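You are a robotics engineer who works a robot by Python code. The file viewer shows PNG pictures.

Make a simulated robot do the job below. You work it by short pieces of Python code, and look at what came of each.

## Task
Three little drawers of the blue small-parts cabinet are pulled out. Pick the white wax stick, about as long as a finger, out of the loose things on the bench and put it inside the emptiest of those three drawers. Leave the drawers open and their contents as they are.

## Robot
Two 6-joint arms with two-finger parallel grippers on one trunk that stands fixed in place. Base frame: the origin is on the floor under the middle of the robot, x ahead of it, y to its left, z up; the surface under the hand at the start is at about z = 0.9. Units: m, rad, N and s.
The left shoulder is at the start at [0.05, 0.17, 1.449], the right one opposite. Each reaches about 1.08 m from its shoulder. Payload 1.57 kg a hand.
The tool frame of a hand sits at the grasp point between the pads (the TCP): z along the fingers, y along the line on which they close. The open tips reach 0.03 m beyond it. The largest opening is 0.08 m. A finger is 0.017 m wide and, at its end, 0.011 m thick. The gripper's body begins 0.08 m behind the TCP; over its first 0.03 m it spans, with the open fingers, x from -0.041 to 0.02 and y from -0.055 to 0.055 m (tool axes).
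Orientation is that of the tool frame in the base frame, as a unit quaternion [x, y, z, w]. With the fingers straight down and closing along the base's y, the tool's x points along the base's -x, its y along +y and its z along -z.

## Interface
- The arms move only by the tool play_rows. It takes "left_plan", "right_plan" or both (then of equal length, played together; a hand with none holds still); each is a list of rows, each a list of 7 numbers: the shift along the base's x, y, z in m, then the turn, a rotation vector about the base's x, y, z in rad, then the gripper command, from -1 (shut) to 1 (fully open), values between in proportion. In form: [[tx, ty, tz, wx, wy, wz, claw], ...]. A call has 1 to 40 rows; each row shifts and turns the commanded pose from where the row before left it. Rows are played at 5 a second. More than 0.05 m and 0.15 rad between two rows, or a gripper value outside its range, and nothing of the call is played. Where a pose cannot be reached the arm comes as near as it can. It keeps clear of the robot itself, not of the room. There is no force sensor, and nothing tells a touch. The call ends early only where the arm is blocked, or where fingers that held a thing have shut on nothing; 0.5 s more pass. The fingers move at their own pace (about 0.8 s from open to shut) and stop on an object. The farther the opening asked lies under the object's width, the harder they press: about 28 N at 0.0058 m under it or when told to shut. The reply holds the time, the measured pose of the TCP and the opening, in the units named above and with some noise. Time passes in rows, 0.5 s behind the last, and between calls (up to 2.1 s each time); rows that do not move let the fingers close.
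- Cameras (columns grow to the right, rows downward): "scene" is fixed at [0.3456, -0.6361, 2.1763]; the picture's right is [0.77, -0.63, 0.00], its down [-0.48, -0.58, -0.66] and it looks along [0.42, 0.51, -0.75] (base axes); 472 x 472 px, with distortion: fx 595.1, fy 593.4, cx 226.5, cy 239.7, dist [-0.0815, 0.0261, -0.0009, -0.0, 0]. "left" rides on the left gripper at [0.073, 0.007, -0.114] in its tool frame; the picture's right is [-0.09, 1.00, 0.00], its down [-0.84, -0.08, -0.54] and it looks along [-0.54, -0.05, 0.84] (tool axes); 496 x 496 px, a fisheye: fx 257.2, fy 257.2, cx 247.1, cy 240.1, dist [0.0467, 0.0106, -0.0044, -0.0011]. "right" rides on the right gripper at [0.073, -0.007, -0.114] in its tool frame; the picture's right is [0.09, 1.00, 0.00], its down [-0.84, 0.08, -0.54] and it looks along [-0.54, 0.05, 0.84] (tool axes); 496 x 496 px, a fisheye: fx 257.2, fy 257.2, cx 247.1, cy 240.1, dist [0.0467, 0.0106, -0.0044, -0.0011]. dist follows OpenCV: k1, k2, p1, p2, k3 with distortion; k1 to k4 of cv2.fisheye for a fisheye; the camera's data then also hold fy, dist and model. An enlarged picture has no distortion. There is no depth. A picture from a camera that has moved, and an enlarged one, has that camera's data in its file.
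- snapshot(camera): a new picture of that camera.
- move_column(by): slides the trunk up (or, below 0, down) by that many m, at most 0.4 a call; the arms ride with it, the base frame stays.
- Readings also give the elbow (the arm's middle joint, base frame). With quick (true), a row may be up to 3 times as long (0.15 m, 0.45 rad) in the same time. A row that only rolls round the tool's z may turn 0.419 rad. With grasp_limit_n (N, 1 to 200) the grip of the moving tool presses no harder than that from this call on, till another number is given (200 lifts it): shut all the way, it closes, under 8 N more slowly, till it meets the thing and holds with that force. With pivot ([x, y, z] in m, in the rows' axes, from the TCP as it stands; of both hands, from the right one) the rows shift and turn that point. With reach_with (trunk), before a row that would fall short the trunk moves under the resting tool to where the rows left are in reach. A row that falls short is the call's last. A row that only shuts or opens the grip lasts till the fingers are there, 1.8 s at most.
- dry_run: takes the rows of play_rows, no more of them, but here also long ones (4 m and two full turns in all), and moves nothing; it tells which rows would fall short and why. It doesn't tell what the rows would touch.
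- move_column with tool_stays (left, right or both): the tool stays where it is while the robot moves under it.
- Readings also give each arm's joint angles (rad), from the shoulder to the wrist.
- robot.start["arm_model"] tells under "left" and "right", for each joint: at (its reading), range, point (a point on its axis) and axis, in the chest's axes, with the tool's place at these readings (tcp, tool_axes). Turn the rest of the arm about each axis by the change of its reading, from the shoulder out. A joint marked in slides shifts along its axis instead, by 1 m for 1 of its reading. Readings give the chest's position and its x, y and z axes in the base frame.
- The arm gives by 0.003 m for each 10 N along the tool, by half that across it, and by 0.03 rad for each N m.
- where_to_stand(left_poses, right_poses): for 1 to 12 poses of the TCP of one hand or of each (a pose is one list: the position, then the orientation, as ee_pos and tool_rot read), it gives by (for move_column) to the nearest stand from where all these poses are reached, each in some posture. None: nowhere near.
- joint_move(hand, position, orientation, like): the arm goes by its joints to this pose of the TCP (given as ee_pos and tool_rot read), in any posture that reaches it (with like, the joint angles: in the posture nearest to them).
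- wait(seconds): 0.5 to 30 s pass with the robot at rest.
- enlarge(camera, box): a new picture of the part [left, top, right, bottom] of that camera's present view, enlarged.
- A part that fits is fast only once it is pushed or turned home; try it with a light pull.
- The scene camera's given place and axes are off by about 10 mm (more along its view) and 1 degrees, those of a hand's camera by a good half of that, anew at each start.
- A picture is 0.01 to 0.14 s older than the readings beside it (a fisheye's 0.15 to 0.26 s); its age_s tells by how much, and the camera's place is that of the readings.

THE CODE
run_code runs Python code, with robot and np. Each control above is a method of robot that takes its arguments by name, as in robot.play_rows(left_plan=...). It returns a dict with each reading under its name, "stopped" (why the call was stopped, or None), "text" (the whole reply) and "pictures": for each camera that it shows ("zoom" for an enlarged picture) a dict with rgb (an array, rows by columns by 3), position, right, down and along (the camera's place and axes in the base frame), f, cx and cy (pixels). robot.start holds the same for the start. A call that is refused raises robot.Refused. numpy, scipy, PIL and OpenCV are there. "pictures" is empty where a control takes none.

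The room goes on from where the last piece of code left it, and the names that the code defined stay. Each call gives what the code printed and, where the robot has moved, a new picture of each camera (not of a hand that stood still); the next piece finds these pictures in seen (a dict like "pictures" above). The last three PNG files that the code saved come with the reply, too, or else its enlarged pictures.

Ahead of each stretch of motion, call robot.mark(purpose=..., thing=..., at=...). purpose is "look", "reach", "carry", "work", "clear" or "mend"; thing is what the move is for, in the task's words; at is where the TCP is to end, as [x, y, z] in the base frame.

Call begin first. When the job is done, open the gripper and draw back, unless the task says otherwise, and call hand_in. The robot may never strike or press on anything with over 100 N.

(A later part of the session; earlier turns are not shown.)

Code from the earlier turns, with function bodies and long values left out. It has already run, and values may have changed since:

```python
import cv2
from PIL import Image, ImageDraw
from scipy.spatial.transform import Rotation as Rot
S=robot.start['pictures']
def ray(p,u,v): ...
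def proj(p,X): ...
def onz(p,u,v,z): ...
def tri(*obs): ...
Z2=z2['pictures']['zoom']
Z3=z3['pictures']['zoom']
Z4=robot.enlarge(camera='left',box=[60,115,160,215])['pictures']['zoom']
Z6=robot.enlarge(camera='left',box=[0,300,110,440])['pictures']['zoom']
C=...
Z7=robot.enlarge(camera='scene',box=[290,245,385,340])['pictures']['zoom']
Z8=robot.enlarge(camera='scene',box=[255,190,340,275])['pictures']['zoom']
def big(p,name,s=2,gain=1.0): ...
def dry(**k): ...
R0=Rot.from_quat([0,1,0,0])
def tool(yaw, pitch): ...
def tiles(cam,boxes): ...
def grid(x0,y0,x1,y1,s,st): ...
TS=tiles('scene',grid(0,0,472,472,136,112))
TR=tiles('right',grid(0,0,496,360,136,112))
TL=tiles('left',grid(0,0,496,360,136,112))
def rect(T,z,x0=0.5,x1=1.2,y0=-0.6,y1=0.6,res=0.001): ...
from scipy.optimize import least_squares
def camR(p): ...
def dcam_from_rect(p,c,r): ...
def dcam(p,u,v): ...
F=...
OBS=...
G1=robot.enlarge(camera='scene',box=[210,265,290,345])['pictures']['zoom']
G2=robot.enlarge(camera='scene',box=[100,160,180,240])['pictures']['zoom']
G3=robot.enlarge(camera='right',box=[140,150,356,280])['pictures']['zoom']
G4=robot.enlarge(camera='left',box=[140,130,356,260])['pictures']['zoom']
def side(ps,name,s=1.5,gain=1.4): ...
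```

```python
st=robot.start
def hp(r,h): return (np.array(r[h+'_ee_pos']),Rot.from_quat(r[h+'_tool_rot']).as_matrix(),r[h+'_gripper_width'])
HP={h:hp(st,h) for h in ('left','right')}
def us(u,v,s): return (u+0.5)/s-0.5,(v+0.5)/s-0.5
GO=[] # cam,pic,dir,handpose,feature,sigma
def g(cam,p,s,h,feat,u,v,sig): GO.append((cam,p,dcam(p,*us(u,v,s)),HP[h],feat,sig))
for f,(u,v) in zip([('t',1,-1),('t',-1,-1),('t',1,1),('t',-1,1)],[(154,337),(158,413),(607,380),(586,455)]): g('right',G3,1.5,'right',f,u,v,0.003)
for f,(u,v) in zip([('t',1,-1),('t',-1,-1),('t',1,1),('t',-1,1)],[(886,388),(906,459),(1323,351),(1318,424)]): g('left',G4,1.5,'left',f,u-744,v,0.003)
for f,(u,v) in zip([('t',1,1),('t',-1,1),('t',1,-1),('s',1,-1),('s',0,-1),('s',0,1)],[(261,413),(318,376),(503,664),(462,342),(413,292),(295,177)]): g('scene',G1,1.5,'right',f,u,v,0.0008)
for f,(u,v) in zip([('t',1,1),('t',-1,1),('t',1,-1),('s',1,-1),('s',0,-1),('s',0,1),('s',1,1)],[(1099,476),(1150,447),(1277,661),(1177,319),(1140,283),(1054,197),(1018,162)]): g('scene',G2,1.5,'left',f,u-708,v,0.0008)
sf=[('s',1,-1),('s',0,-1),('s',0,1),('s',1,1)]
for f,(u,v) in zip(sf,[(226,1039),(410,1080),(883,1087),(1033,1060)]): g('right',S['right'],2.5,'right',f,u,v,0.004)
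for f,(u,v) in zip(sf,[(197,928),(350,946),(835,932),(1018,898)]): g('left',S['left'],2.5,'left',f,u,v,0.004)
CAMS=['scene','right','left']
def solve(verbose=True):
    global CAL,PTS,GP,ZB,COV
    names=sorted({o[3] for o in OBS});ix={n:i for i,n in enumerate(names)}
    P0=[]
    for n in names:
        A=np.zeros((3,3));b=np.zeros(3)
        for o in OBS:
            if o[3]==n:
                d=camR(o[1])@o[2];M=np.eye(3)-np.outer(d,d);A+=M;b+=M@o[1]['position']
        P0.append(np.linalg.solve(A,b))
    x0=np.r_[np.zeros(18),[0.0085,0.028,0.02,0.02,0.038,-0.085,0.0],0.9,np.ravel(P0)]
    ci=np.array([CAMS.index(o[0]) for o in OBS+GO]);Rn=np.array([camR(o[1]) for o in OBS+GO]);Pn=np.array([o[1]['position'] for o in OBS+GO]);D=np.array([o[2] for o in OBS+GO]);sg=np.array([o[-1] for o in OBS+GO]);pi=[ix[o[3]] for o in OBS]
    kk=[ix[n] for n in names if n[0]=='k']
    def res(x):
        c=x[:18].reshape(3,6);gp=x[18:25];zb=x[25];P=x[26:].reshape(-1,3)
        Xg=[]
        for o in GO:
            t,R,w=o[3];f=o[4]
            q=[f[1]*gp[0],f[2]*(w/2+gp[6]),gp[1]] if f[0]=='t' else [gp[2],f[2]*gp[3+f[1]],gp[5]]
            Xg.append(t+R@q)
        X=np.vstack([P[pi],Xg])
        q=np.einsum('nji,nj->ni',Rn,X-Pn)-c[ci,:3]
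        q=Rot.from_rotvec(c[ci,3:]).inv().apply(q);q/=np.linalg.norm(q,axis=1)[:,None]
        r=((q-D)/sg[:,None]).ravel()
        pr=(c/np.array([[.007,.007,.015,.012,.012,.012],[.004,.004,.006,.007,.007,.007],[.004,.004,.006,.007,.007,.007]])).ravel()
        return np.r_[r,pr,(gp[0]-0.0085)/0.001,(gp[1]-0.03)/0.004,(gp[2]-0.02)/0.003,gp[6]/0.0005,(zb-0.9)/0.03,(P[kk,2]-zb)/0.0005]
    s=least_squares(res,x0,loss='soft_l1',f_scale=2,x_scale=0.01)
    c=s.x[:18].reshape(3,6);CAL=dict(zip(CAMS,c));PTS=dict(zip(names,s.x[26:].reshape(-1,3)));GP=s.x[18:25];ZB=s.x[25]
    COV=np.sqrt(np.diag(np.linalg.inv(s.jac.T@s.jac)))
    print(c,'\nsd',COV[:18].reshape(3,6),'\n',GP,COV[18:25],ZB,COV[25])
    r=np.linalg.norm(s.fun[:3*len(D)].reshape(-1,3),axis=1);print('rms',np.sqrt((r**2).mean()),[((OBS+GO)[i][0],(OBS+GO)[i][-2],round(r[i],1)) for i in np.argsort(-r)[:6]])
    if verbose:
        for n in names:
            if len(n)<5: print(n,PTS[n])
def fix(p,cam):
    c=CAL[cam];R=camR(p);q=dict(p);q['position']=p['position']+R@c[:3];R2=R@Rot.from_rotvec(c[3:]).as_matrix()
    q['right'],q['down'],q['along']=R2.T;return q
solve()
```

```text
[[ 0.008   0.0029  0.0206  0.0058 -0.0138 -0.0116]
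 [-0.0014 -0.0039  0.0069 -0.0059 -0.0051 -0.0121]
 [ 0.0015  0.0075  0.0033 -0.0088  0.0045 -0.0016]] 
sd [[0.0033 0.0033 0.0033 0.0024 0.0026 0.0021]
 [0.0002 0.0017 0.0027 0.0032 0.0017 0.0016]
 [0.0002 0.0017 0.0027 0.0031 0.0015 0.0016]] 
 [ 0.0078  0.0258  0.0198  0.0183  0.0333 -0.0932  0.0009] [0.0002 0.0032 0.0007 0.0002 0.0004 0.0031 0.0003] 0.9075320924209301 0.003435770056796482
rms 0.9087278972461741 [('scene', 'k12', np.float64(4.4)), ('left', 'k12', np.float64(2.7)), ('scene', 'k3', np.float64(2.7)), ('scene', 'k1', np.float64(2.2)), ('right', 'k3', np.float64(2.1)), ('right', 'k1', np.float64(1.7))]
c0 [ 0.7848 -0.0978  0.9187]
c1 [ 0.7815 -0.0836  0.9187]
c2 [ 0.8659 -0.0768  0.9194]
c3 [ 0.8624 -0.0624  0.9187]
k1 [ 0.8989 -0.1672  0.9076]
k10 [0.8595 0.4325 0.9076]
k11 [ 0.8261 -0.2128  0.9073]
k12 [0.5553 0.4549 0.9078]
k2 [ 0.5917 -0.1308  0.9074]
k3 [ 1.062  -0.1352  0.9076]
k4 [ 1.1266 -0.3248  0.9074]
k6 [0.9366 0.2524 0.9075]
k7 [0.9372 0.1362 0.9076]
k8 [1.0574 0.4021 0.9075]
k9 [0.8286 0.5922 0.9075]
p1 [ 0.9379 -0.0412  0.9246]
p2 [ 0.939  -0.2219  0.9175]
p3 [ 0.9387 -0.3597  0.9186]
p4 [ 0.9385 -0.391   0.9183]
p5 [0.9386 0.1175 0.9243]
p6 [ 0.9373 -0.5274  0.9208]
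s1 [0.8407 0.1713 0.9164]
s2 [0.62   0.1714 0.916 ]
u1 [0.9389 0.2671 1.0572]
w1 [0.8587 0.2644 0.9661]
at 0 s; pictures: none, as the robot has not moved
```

```python
D1=robot.enlarge(camera='scene',box=[280,250,345,315])['pictures']['zoom']
def virt(p,look,up=(0,0,1),f=700,n=800,gain=1.5):
    a=np.array(look,float)-p['position'];a/=np.linalg.norm(a);r=np.cross(a,up);r/=np.linalg.norm(r);d=np.cross(a,r)
    u,v=np.meshgrid(np.arange(n),np.arange(n));X=p['position']+a+((u-n/2)/f)[...,None]*r+((v-n/2)/f)[...,None]*d
    uv=proj(p,X.reshape(-1,3)).reshape(n,n,2).astype(np.float32)
    im=np.clip(cv2.remap(p['rgb'],uv[...,0],uv[...,1],cv2.INTER_CUBIC)*float(gain),0,255).astype(np.uint8)
    return dict(rgb=im,position=p['position'],right=r,down=d,along=a,f=f,cx=n/2,cy=n/2)
D2=robot.enlarge(camera='left',box=[0,300,75,400])['pictures']['zoom']
D3=robot.enlarge(camera='right',box=[170,300,370,420])['pictures']['zoom']
side([Z7,D1],'a.png',1.6,1.6);side([Z6,D2],'b.png',1.6,1.6);side([D3],'c.png',2,2)
```

```text
at 0 s; pictures: a.png, b.png, c.png
```

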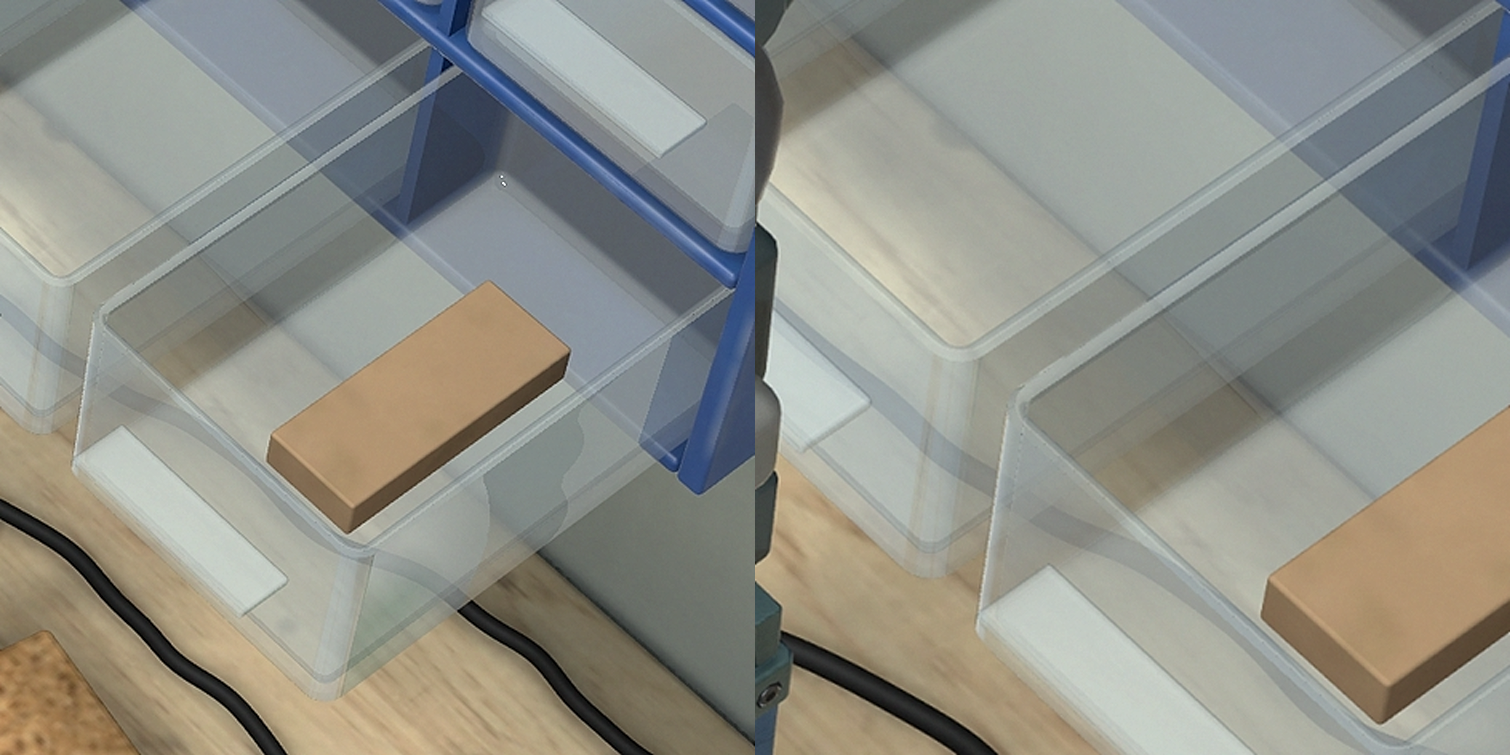

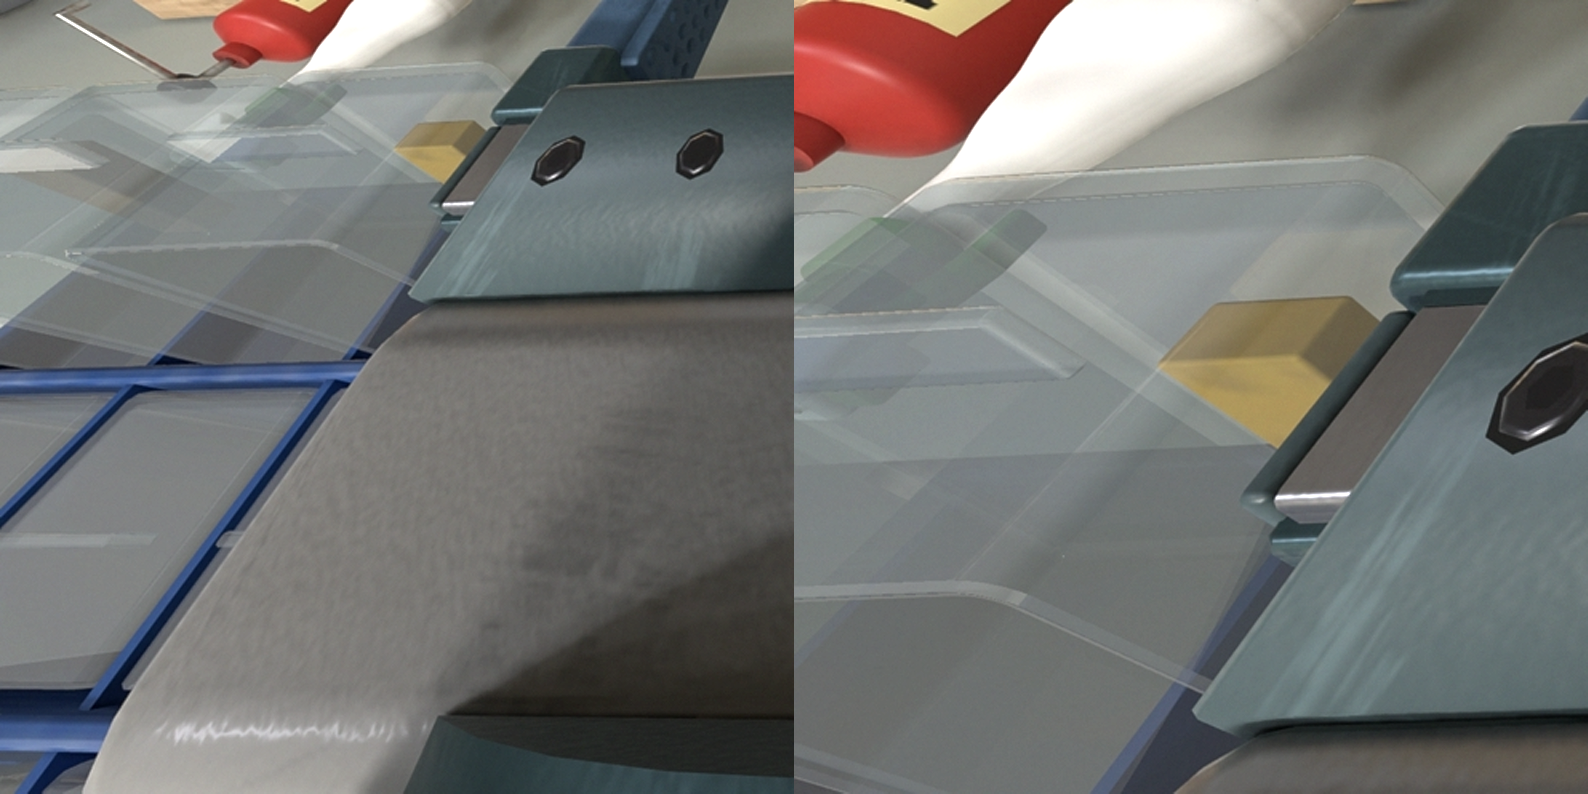

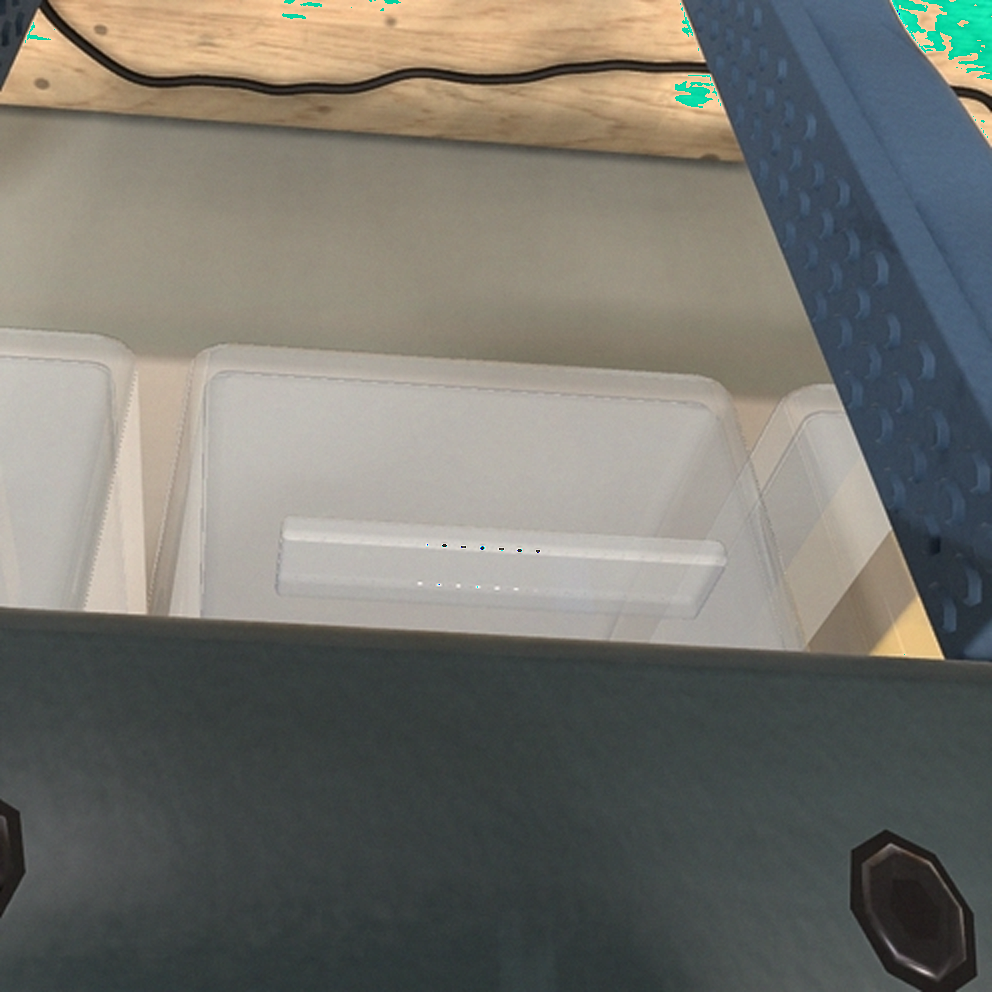

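```python
fD1,fD2,fD3,fZ6,fZ7,fZ8,fS=fix(D1,'scene'),fix(D2,'left'),fix(D3,'right'),fix(Z6,'left'),fix(Z7,'scene'),fix(Z8,'scene'),fix(S['scene'],'scene')
def onp(p,u,v,ax,val):
    o,d=ray(p,u,v); return o+d*(val-o[ax])/d[ax]
print('mid handle -y root',tri((fD1,*us(872-755,402,1.6)),(fD3,*us(277,593,2))))
print('mid handle -y tip',tri((fD1,*us(806-755,447,1.6)),(fD3,*us(282,536,2))))
print('mid bottom -y',tri((fD1,*us(932-755,578,1.6)),(fD3,*us(205,347,2))))
print('mid top front +y / cross frame')
print('frame crossing mid/left',tri((fZ8,311,171),(fZ6,*us(345,368,1.6))))
print('frame crossing mid/right',tri((fZ7,*us(447,42,1.6)),(fZ6,*us(148,376,1.6))))
print('mid top -y',onp(fD1,*us(960-755,355,1.6),0,0.888))
print('mid bottom +y',onp(fD3,*us(720,382,2),0,0.888))
print('left drawer top +y',onp(fZ6,*us(325,243,1.6),0,0.888),'top -y',onp(fZ6,*us(68,253,1.6),0,0.888),'mid top +y',onp(fZ6,*us(20,257,1.6),0,0.888))
for n,q in dict(tr=(1030,487),br=(945,768),tl=(622,205),bl=(617,488)).items(): print(n,onp(fS,*us(*q,2.5),0,1.01))
```

```text
mid handle -y root (array([ 0.8674, -0.1759,  1.2702]), [7.64555537965811e-05, 7.645555379662026e-05])
mid handle -y tip (array([ 0.853 , -0.176 ,  1.2702]), [7.68867366314023e-05, 7.688673663138432e-05])
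mid bottom -y (array([ 0.8717, -0.1903,  1.2332]), [0.00012875674809777345, 0.0001287567480976822])
mid top front +y / cross frame
frame crossing mid/left (array([ 0.9904, -0.0995,  1.3004]), [5.235805125743596e-05, 5.235805125741539e-05])
frame crossing mid/right (array([ 0.9909, -0.1969,  1.3007]), [0.0008998666664009888, 0.0008998666664009083])
mid top -y [ 0.888  -0.1753  1.2654]
mid bottom +y [ 0.888  -0.0981  1.2221]
left drawer top +y [ 0.888  -0.0324  1.2881] top -y [ 0.888  -0.1279  1.2881] mid top +y [ 0.888  -0.1452  1.2887]
tr [ 1.01   -0.2816  1.5002]
br [ 1.01   -0.2859  1.1936]
tl [1.01   0.1262 1.4973]
bl [1.01   0.1219 1.1916]
at 0 s; pictures: none, as the robot has not moved
```

```python
print('mid top -y',onp(fD1,*us(960-755,355,1.6),0,0.8705))
print('mid bottom +y',onp(fD3,*us(720,382,2),0,0.8705))
print('left drawer top +y',onp(fZ6,*us(325,243,1.6),0,0.8705),'top -y',onp(fZ6,*us(68,253,1.6),0,0.8705),'mid top +y',onp(fZ6,*us(20,257,1.6),0,0.8705))
for n,q in dict(tr=(1030,487),br=(945,768),tl=(622,205),bl=(617,488)).items(): print(n,onp(fS,*us(*q,2.5),0,0.99))
print('closed drawer handle', onp(fZ7,*us(706,121,1.6),0,0.99),onp(fZ7,*us(661,155,1.6),2,1.342))
def ov(p,name,polys,s=2,gain=1.3):
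    im=np.clip(cv2.resize(p['rgb'],None,fx=s,fy=s,interpolation=cv2.INTER_CUBIC)*float(gain),0,255).astype(np.uint8)
    for P,col in polys:
        uv=(proj(p,P)+0.5)*s-0.5
        cv2.polylines(im,[np.round(uv).astype(np.int32)],False,col,1,cv2.LINE_AA)
    Image.fromarray(im).save(name)
W=fix(robot.enlarge(camera='scene',box=[160,200,310,350])['pictures']['zoom'],'scene')
t=np.linspace(0,2*np.pi,50)
wc=np.array([0.793,-0.17,1.448])
def cy(c,r):return c+np.stack([r*np.cos(t),0*t,r*np.sin(t)],1)
def cx_(c,r):return c+np.stack([0*t,r*np.cos(t),r*np.sin(t)],1)
def cz(c,r):return c+np.stack([r*np.cos(t),r*np.sin(t),0*t],1)
ov(W,'a.png',[(cy(wc+[0,-0.035,0],0.036),(255,0,0)),(cy(wc+[0,0.035,0],0.036),(255,0,0)),(cx_(wc+[-0.1,0,0],0.05),(255,255,0)),(cz(wc+[0,0,-0.08],0.033),(0,255,0)),
 (wc+np.array([[-.16,-.04,-.04],[-.16,-.04,.04],[-.16,.04,.04]]),(255,0,255))])
```

```text
mid top -y [ 0.8705 -0.1904  1.2949]
mid bottom +y [ 0.8705 -0.1065  1.2339]
left drawer top +y [ 0.8705 -0.0094  1.2941] top -y [ 0.8705 -0.0944  1.2941] mid top +y [ 0.8705 -0.1097  1.2946]
tr [ 0.99   -0.2924  1.5205]
br [ 0.99   -0.2966  1.2233]
tl [0.99   0.1029 1.5176]
bl [0.99   0.0987 1.2213]
closed drawer handle [ 0.99   -0.2705  1.3399] [ 0.973  -0.2719  1.342 ]
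at 0 s; pictures: a.png
```

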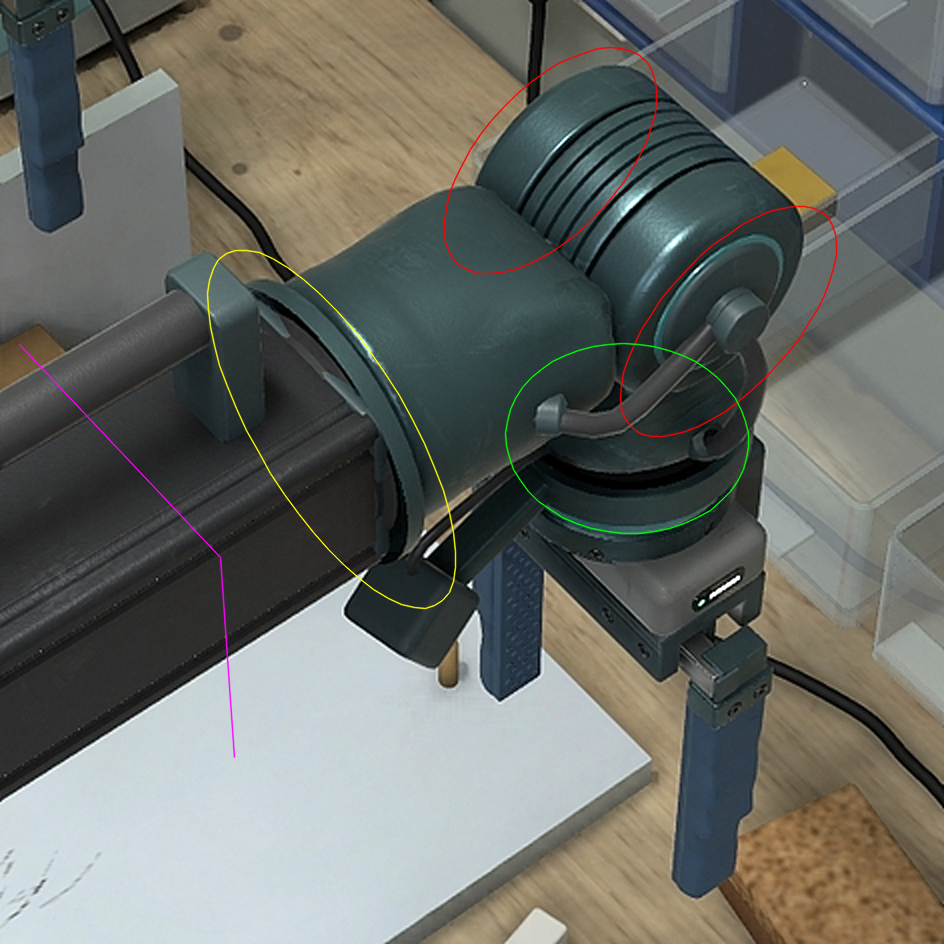

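```python
LW=0.22
def state(r,h):
    t,R,w=hp(r,h); return t-LW*R[:,2],Rot.from_matrix(R)
def rows_from(ws,Rs,gs):
    out=[]
    for i in range(1,len(ws)):
        a=ws[i-1]+LW*Rs[i-1].as_matrix()[:,2];b=ws[i]+LW*Rs[i].as_matrix()[:,2]
        out.append([float(v) for v in np.r_[b-a,(Rs[i]*Rs[i-1].inv()).as_rotvec(),gs[i]]])
    return out
def ease(n):
    s=np.linspace(0,1,n+1);return 0.35*s+0.65*(3*s**2-2*s**3)
def seg(w0,Ra,wxy,Rb,n,g0,g1):
    s=ease(n);w1=np.r_[wxy[:2],w0[2]];rv=(Rb*Ra.inv()).as_rotvec()
    return rows_from([w0+(w1-w0)*k for k in s],[Rot.from_rotvec(rv*k)*Ra for k in s],[g0+(g1-g0)*k for k in s])
cs=np.array([PTS['c%d'%i] for i in range(4)]);SC=cs.mean(0);ax=(cs[2]+cs[3]-cs[0]-cs[1])/2;YAW=np.arctan2(ax[1],ax[0]);print(SC,YAW,np.linalg.norm(ax))
PG=0.5
Rg=tool(YAW,PG);wg=SC-0.241*Rg.as_matrix()[:,2]
w0,Ra=state(st,'right');wl,Rl=state(st,'left')
rp=seg(w0,Ra,wg,Rg,13,1,-0.15)
lp=seg(wl,Rl,[0.58,0.17],tool(0,1.36),13,1,1)
print(wg,np.abs(np.array(lp)).max(0))
dry(right_plan=rp,left_plan=lp)
# holder jaw height
def rr(cam,c,r):
    p=fix(S[cam],cam);d=camR(p)@dcam_from_rect(S[cam],c,r);u,v=proj(p,p['position']+d)[0];return (p,u,v)
print(tri(rr('right',321,312),rr('left',404,331)),tri(rr('right',522,274),rr('left',571,297)))
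```

```text
[ 0.8236 -0.0801  0.9189] 0.2552769236261839 0.08374589594164875
[ 0.7118 -0.1093  1.1304] [0.0073 0.     0.023  0.0002 0.1386 0.0001 1.    ]
every row is in reach
(array([0.8589, 0.195 , 0.967 ]), [2.585650868063416e-06, 2.5856508678364648e-06]) (array([0.9012, 0.0441, 0.9426]), [0.002267220862159406, 0.0022672208621596084])
at 0 s; pictures: scene
```

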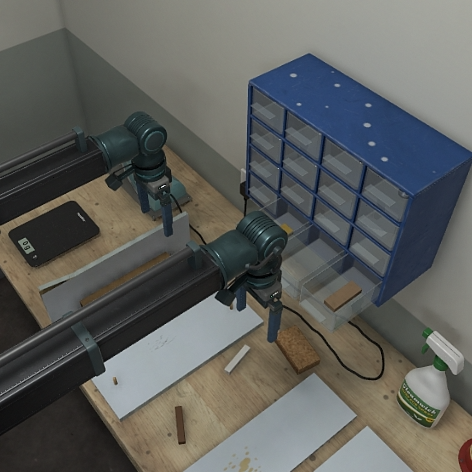

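```python
tg=wg+LW*Rg.as_matrix()[:,2];tg[2]=0.937
robot.mark(purpose='reach',thing='white wax stick',at=[float(v) for v in tg])
r1=robot.play_rows(right_plan=rp,left_plan=lp);print(r1['text'])
```

```text
t: 3.8
left_ee_pos: [0.7959, 0.1709, 1.4011]
left_tool_rot: [0.0, 0.778, 0.0, 0.629]
left_gripper_width: 0.0797
left_joint angles: [0.0, 0.0, 0.038, 0.091, 0.007, -0.209, -0.009]
left_elbow: [0.4787, 0.1692, 1.4499]
right_ee_pos: [0.8134, -0.083, 1.2538]
right_tool_rot: [-0.124, 0.961, 0.031, 0.247]
right_gripper_width: 0.0357
right_joint angles: [-0.091, 0.0, 0.11, 0.154, 0.089, -1.075, -0.188]
right_elbow: [0.6099, -0.1192, 1.4482]
left joints allow a turn about the tool's z of: [2.967, -2.967]
right joints allow a turn about the tool's z of: [3.142, -2.793]
trunk travel left (down, up): [-0.954, 0.016]
chest position: [0.0018, 0.0001, 1.448]
chest axes: [[1.0, 0.0, -0.0013], [0.0, 1.0, -0.0001], [0.0013, 0.0001, 1.0]]
at 4 s; pictures: scene, right, left
```

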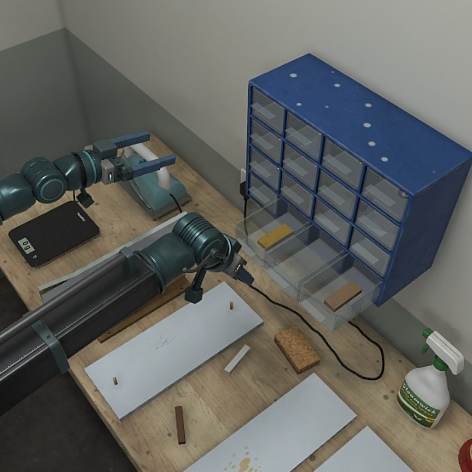

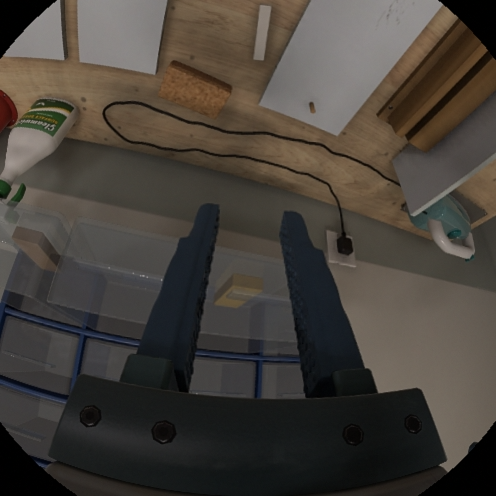

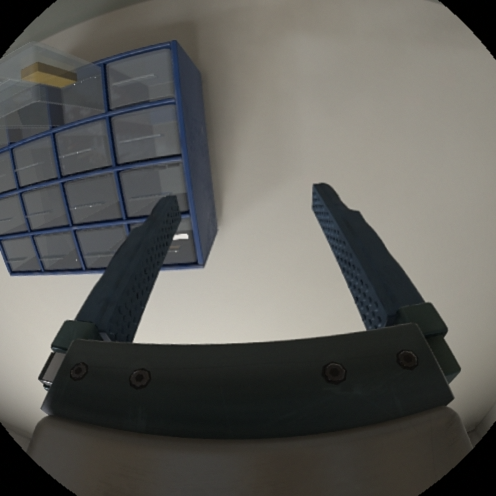

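```python
P1=dict(seen)
E1=robot.enlarge(camera='scene',box=[230,190,380,340])['pictures']['zoom']
E2=robot.enlarge(camera='right',box=[30,190,220,380])['pictures']['zoom']
E3=robot.enlarge(camera='right',box=[150,0,350,150])['pictures']['zoom']
def box(x0,x1,y0,y1,z0,z1):
    b=[[x1,y0],[x0,y0],[x0,y1],[x1,y1],[x1,y0]]
    return [np.array([q+[z0] for q in b]),np.array([q+[z1] for q in b])]+[np.array([q+[z0],q+[z1]]) for q in b[:4]]
DB=[(b,(255,0,0)) for b in box(0.868,0.99,-0.193,-0.105,1.232,1.295)]
ov(fix(E1,'scene'),'a.png',DB);ov(fix(E2,'right'),'b.png',DB,gain=2);ov(fix(E3,'right'),'c.png',[(cs[[0,1,3,2,0]],(255,0,0))],gain=1.6)
```

```text
at 4 s; pictures: a.png, b.png, c.png
```

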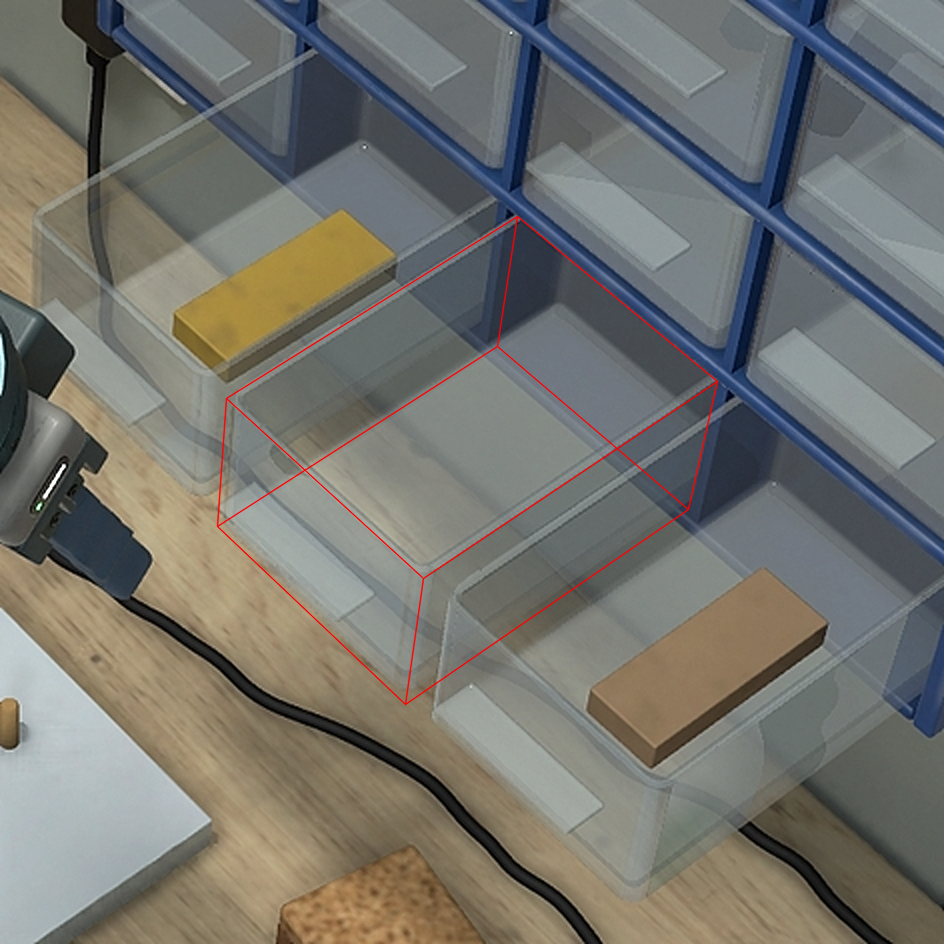

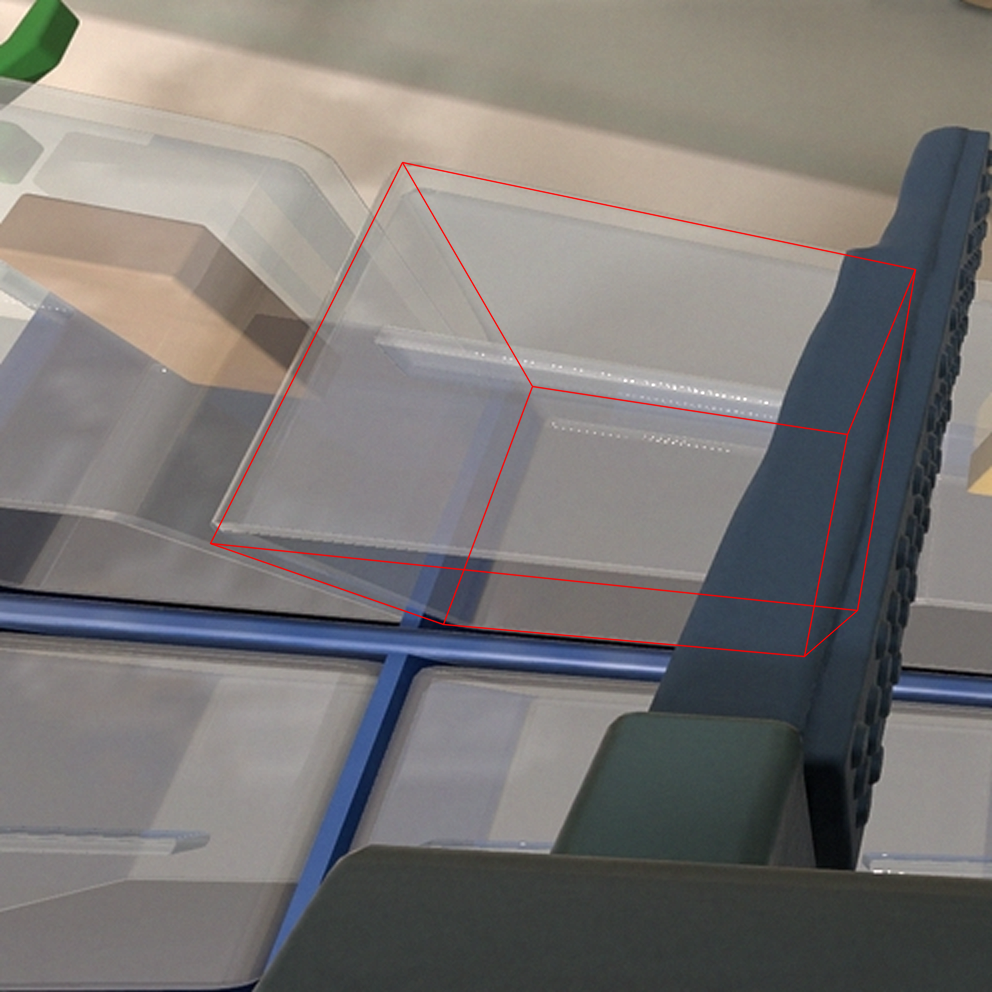

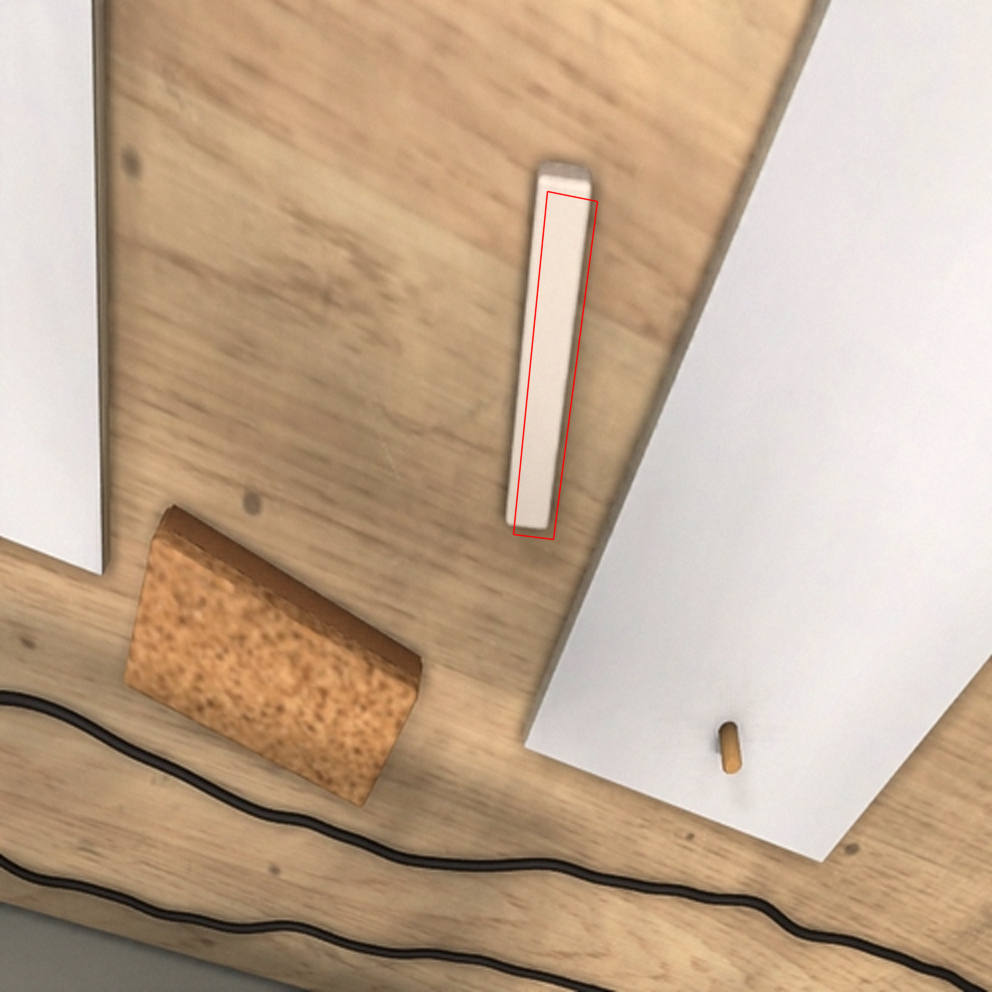

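```python
r2=robot.move_column(by=-0.27);print(r2['text'])
H1=robot.enlarge(camera='right',box=[150,70,350,270])['pictures']['zoom']
H2=robot.enlarge(camera='scene',box=[185,285,285,385])['pictures']['zoom']
def fingers(r,h='right'):
    t,R,w=hp(r,h);out=[]
    for s in (-1,1):
        y=s*(w/2+GP[6]);out.append((t+np.array([[GP[0],y,-0.02],[GP[0],y,GP[1]],[-GP[0],y,GP[1]],[-GP[0],y,-0.02]])@R.T,(0,255,0)))
    return out
ov(fix(H1,'right'),'a.png',[(cs[[0,1,3,2,0]],(255,0,0))]+fingers(r2));ov(fix(H2,'scene'),'b.png',[(cs[[0,1,3,2,0]],(255,0,0))]+fingers(r2))
```

```text
t: 7.4
left_ee_pos: [0.7956, 0.1701, 1.1331]
left_tool_rot: [0.0, 0.776, 0.002, 0.63]
left_gripper_width: 0.0797
left_joint angles: [0.002, 0.0, 0.037, 0.091, 0.007, -0.206, -0.01]
left_elbow: [0.4798, 0.1712, 1.1763]
right_ee_pos: [0.814, -0.0847, 0.9849]
right_tool_rot: [-0.124, 0.961, 0.031, 0.247]
right_gripper_width: 0.0357
right_joint angles: [-0.091, 0.0, 0.11, 0.154, 0.089, -1.075, -0.188]
right_elbow: [0.6099, -0.1182, 1.1796]
trunk travel left (down, up): [-0.684, 0.286]
chest position: [0.0012, -0.0004, 1.1787]
chest axes: [[1.0, 0.0, -0.0014], [0.0, 1.0, -0.0001], [0.0014, 0.0001, 1.0]]
at 7 s; pictures: scene, right, left, a.png, b.png
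```

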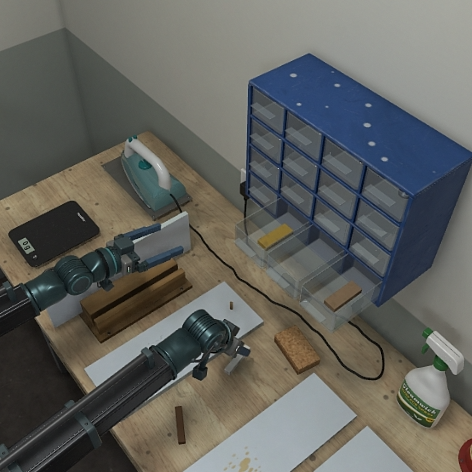

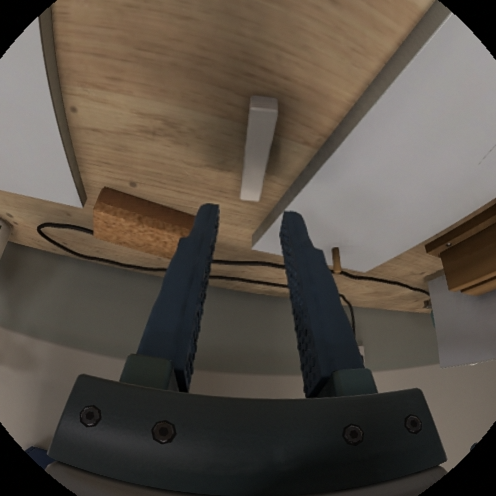

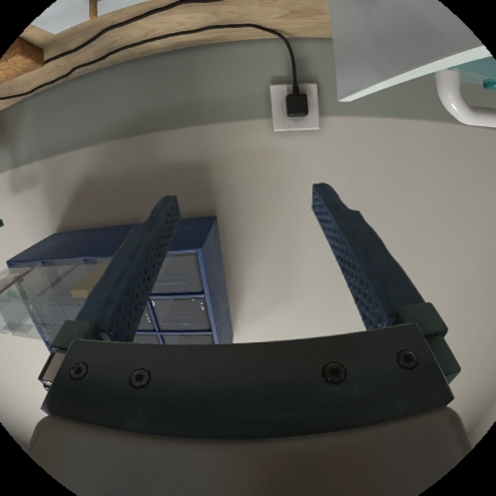

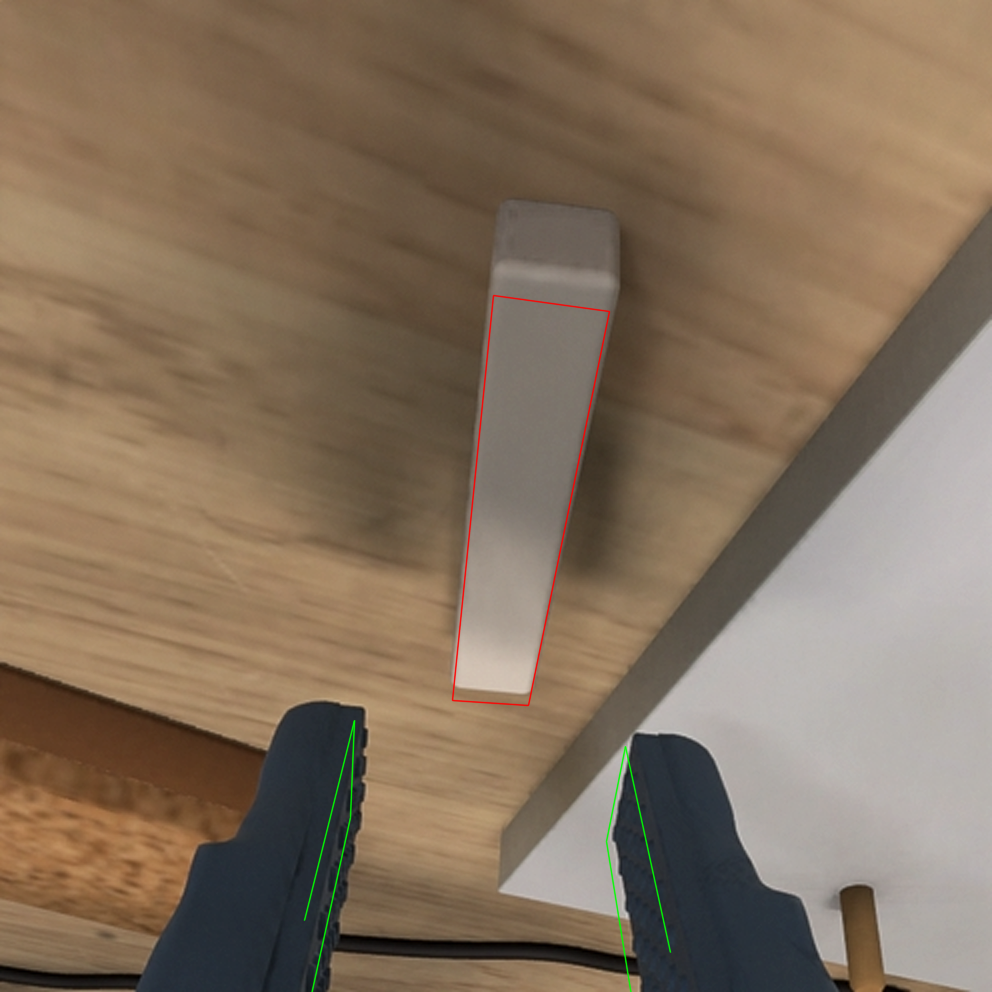

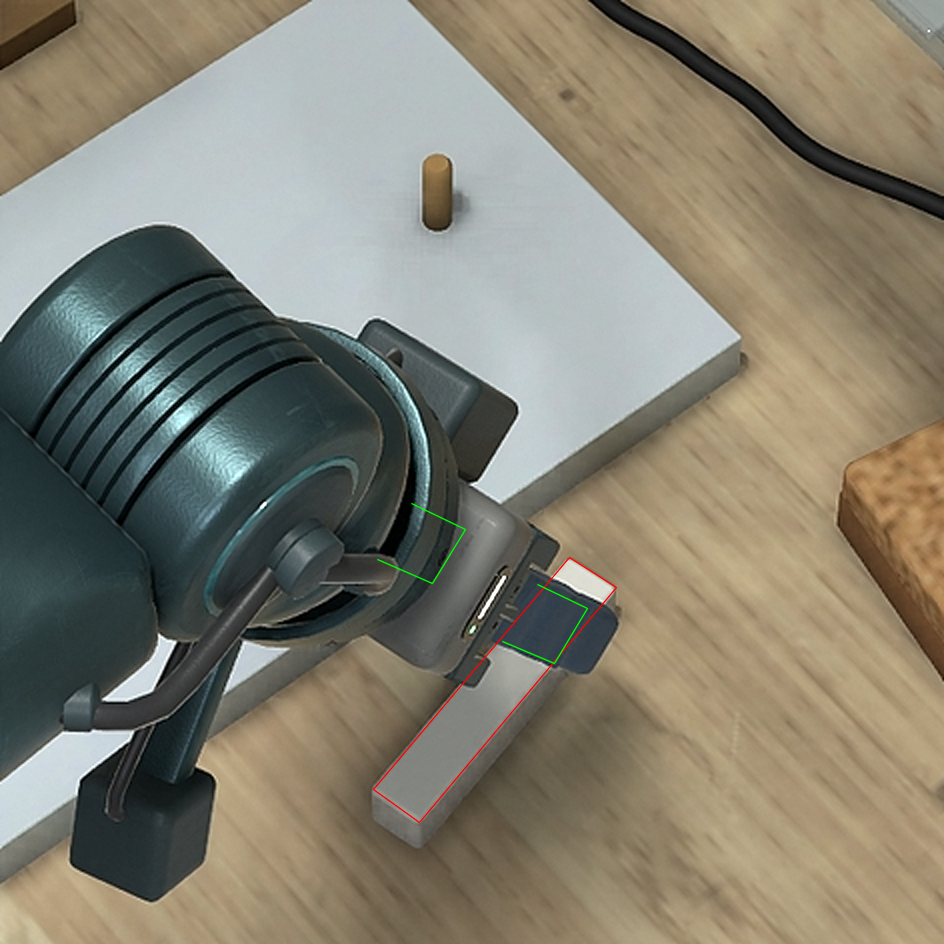

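```python
P2=dict(seen)
def rel(p,r,h='right'):
    t,R,w=hp(r,h);return R.T@(p['position']-t),R.T@p['along']
print(rel(S['right'],st),rel(G3,st),rel(P1['right'],r1),rel(E2,r1),rel(E3,r1),rel(P2['right'],r2),rel(H1,r2),sep='\n')
for i in range(4):
    s=robot.snapshot(camera='right');print(s.keys(),s['pictures']['right']['position'],s['pictures']['right']['along'])
am=st['arm_model']['right']
def fk(r,h='right'):
    am=st['arm_model'][h];q=np.array(r[h+'_joint angles'])-am['at'];t=np.array(am['tcp']);R=np.array(am['tool_axes']).T
    for j in range(6,-1,-1):
        a=np.array(am['axis'][j]);p=np.array(am['point'][j])
        if am['slides'][j]: t=t+a*q[j]
        else:
            M=Rot.from_rotvec(a*q[j]).as_matrix();t=p+M@(t-p);R=M@R
    Cx=np.array(r['chest axes']).T
    return r['chest position']+Cx@t,Rot.from_matrix(Cx@R).as_quat()
for r in (st,r1,r2): print(fk(r),r['right_ee_pos'],r['right_tool_rot'])
```

```text
(array([ 0.0722, -0.0065, -0.1137]), array([-0.5394,  0.05  ,  0.8405]))
(array([ 0.0722, -0.0065, -0.1137]), array([-0.5394,  0.05  ,  0.8405]))
(array([ 0.0716, -0.0083, -0.1138]), array([-0.5378,  0.0506,  0.8416]))
(array([ 0.0716, -0.0083, -0.1138]), array([-0.5378,  0.0506,  0.8416]))
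(array([ 0.0716, -0.0083, -0.1138]), array([-0.5378,  0.0506,  0.8416]))
(array([ 0.0737, -0.005 , -0.1134]), array([-0.5389,  0.0494,  0.8409]))
(array([ 0.0737, -0.005 , -0.1134]), array([-0.5389,  0.0494,  0.8409]))
dict_keys(['stopped', 'text', 'taken', 'pictures']) [ 0.6999 -0.1197  1.0487] [ 0.8365  0.2694 -0.4771]
dict_keys(['stopped', 'text', 'taken', 'pictures']) [ 0.6999 -0.1197  1.0487] [ 0.8365  0.2694 -0.4771]
dict_keys(['stopped', 'text', 'taken', 'pictures']) [ 0.6999 -0.1197  1.0487] [ 0.8365  0.2694 -0.4771]
dict_keys(['stopped', 'text', 'taken', 'pictures']) [ 0.6999 -0.1197  1.0487] [ 0.8365  0.2694 -0.4771]
(array([ 0.7922, -0.1692,  1.2291]), array([-0.    ,  1.    , -0.    , -0.0001])) [0.7933, -0.1697, 1.228] [0.0, 1.0, 0.001, 0.0]
(array([ 0.8133, -0.0829,  1.2563]), array([-0.1239,  0.9605,  0.0311,  0.2472])) [0.8134, -0.083, 1.2538] [-0.124, 0.961, 0.031, 0.247]
(array([ 0.8127, -0.0834,  0.9869]), array([-0.1239,  0.9605,  0.0311,  0.2471])) [0.814, -0.0847, 0.9849] [-0.124, 0.961, 0.031, 0.247]
at 7 s; pictures: none, as the robot has not moved
```

```python
print(P1['right']['position'],P2['right']['position'],P1['right']['along'],P2['right']['along'])
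print(P1['left']['position'],P2['left']['position'])
H3=robot.enlarge(camera='right',box=[40,90,200,250])['pictures']['zoom']
ov(fix(H3,'right'),'a.png',[(PTS[k]+np.array([[0,0,0],[0,0,0.003]]),(255,0,0)) for k in ('k1','k11','p2')])
```

```text
[ 0.7017 -0.1207  1.319 ] [ 0.6999 -0.1197  1.0487] [ 0.8356  0.2704 -0.4782] [ 0.8365  0.2694 -0.4771]
[0.6682 0.1767 1.354 ] [0.6668 0.1765 1.0836]
at 7 s; pictures: a.png
```

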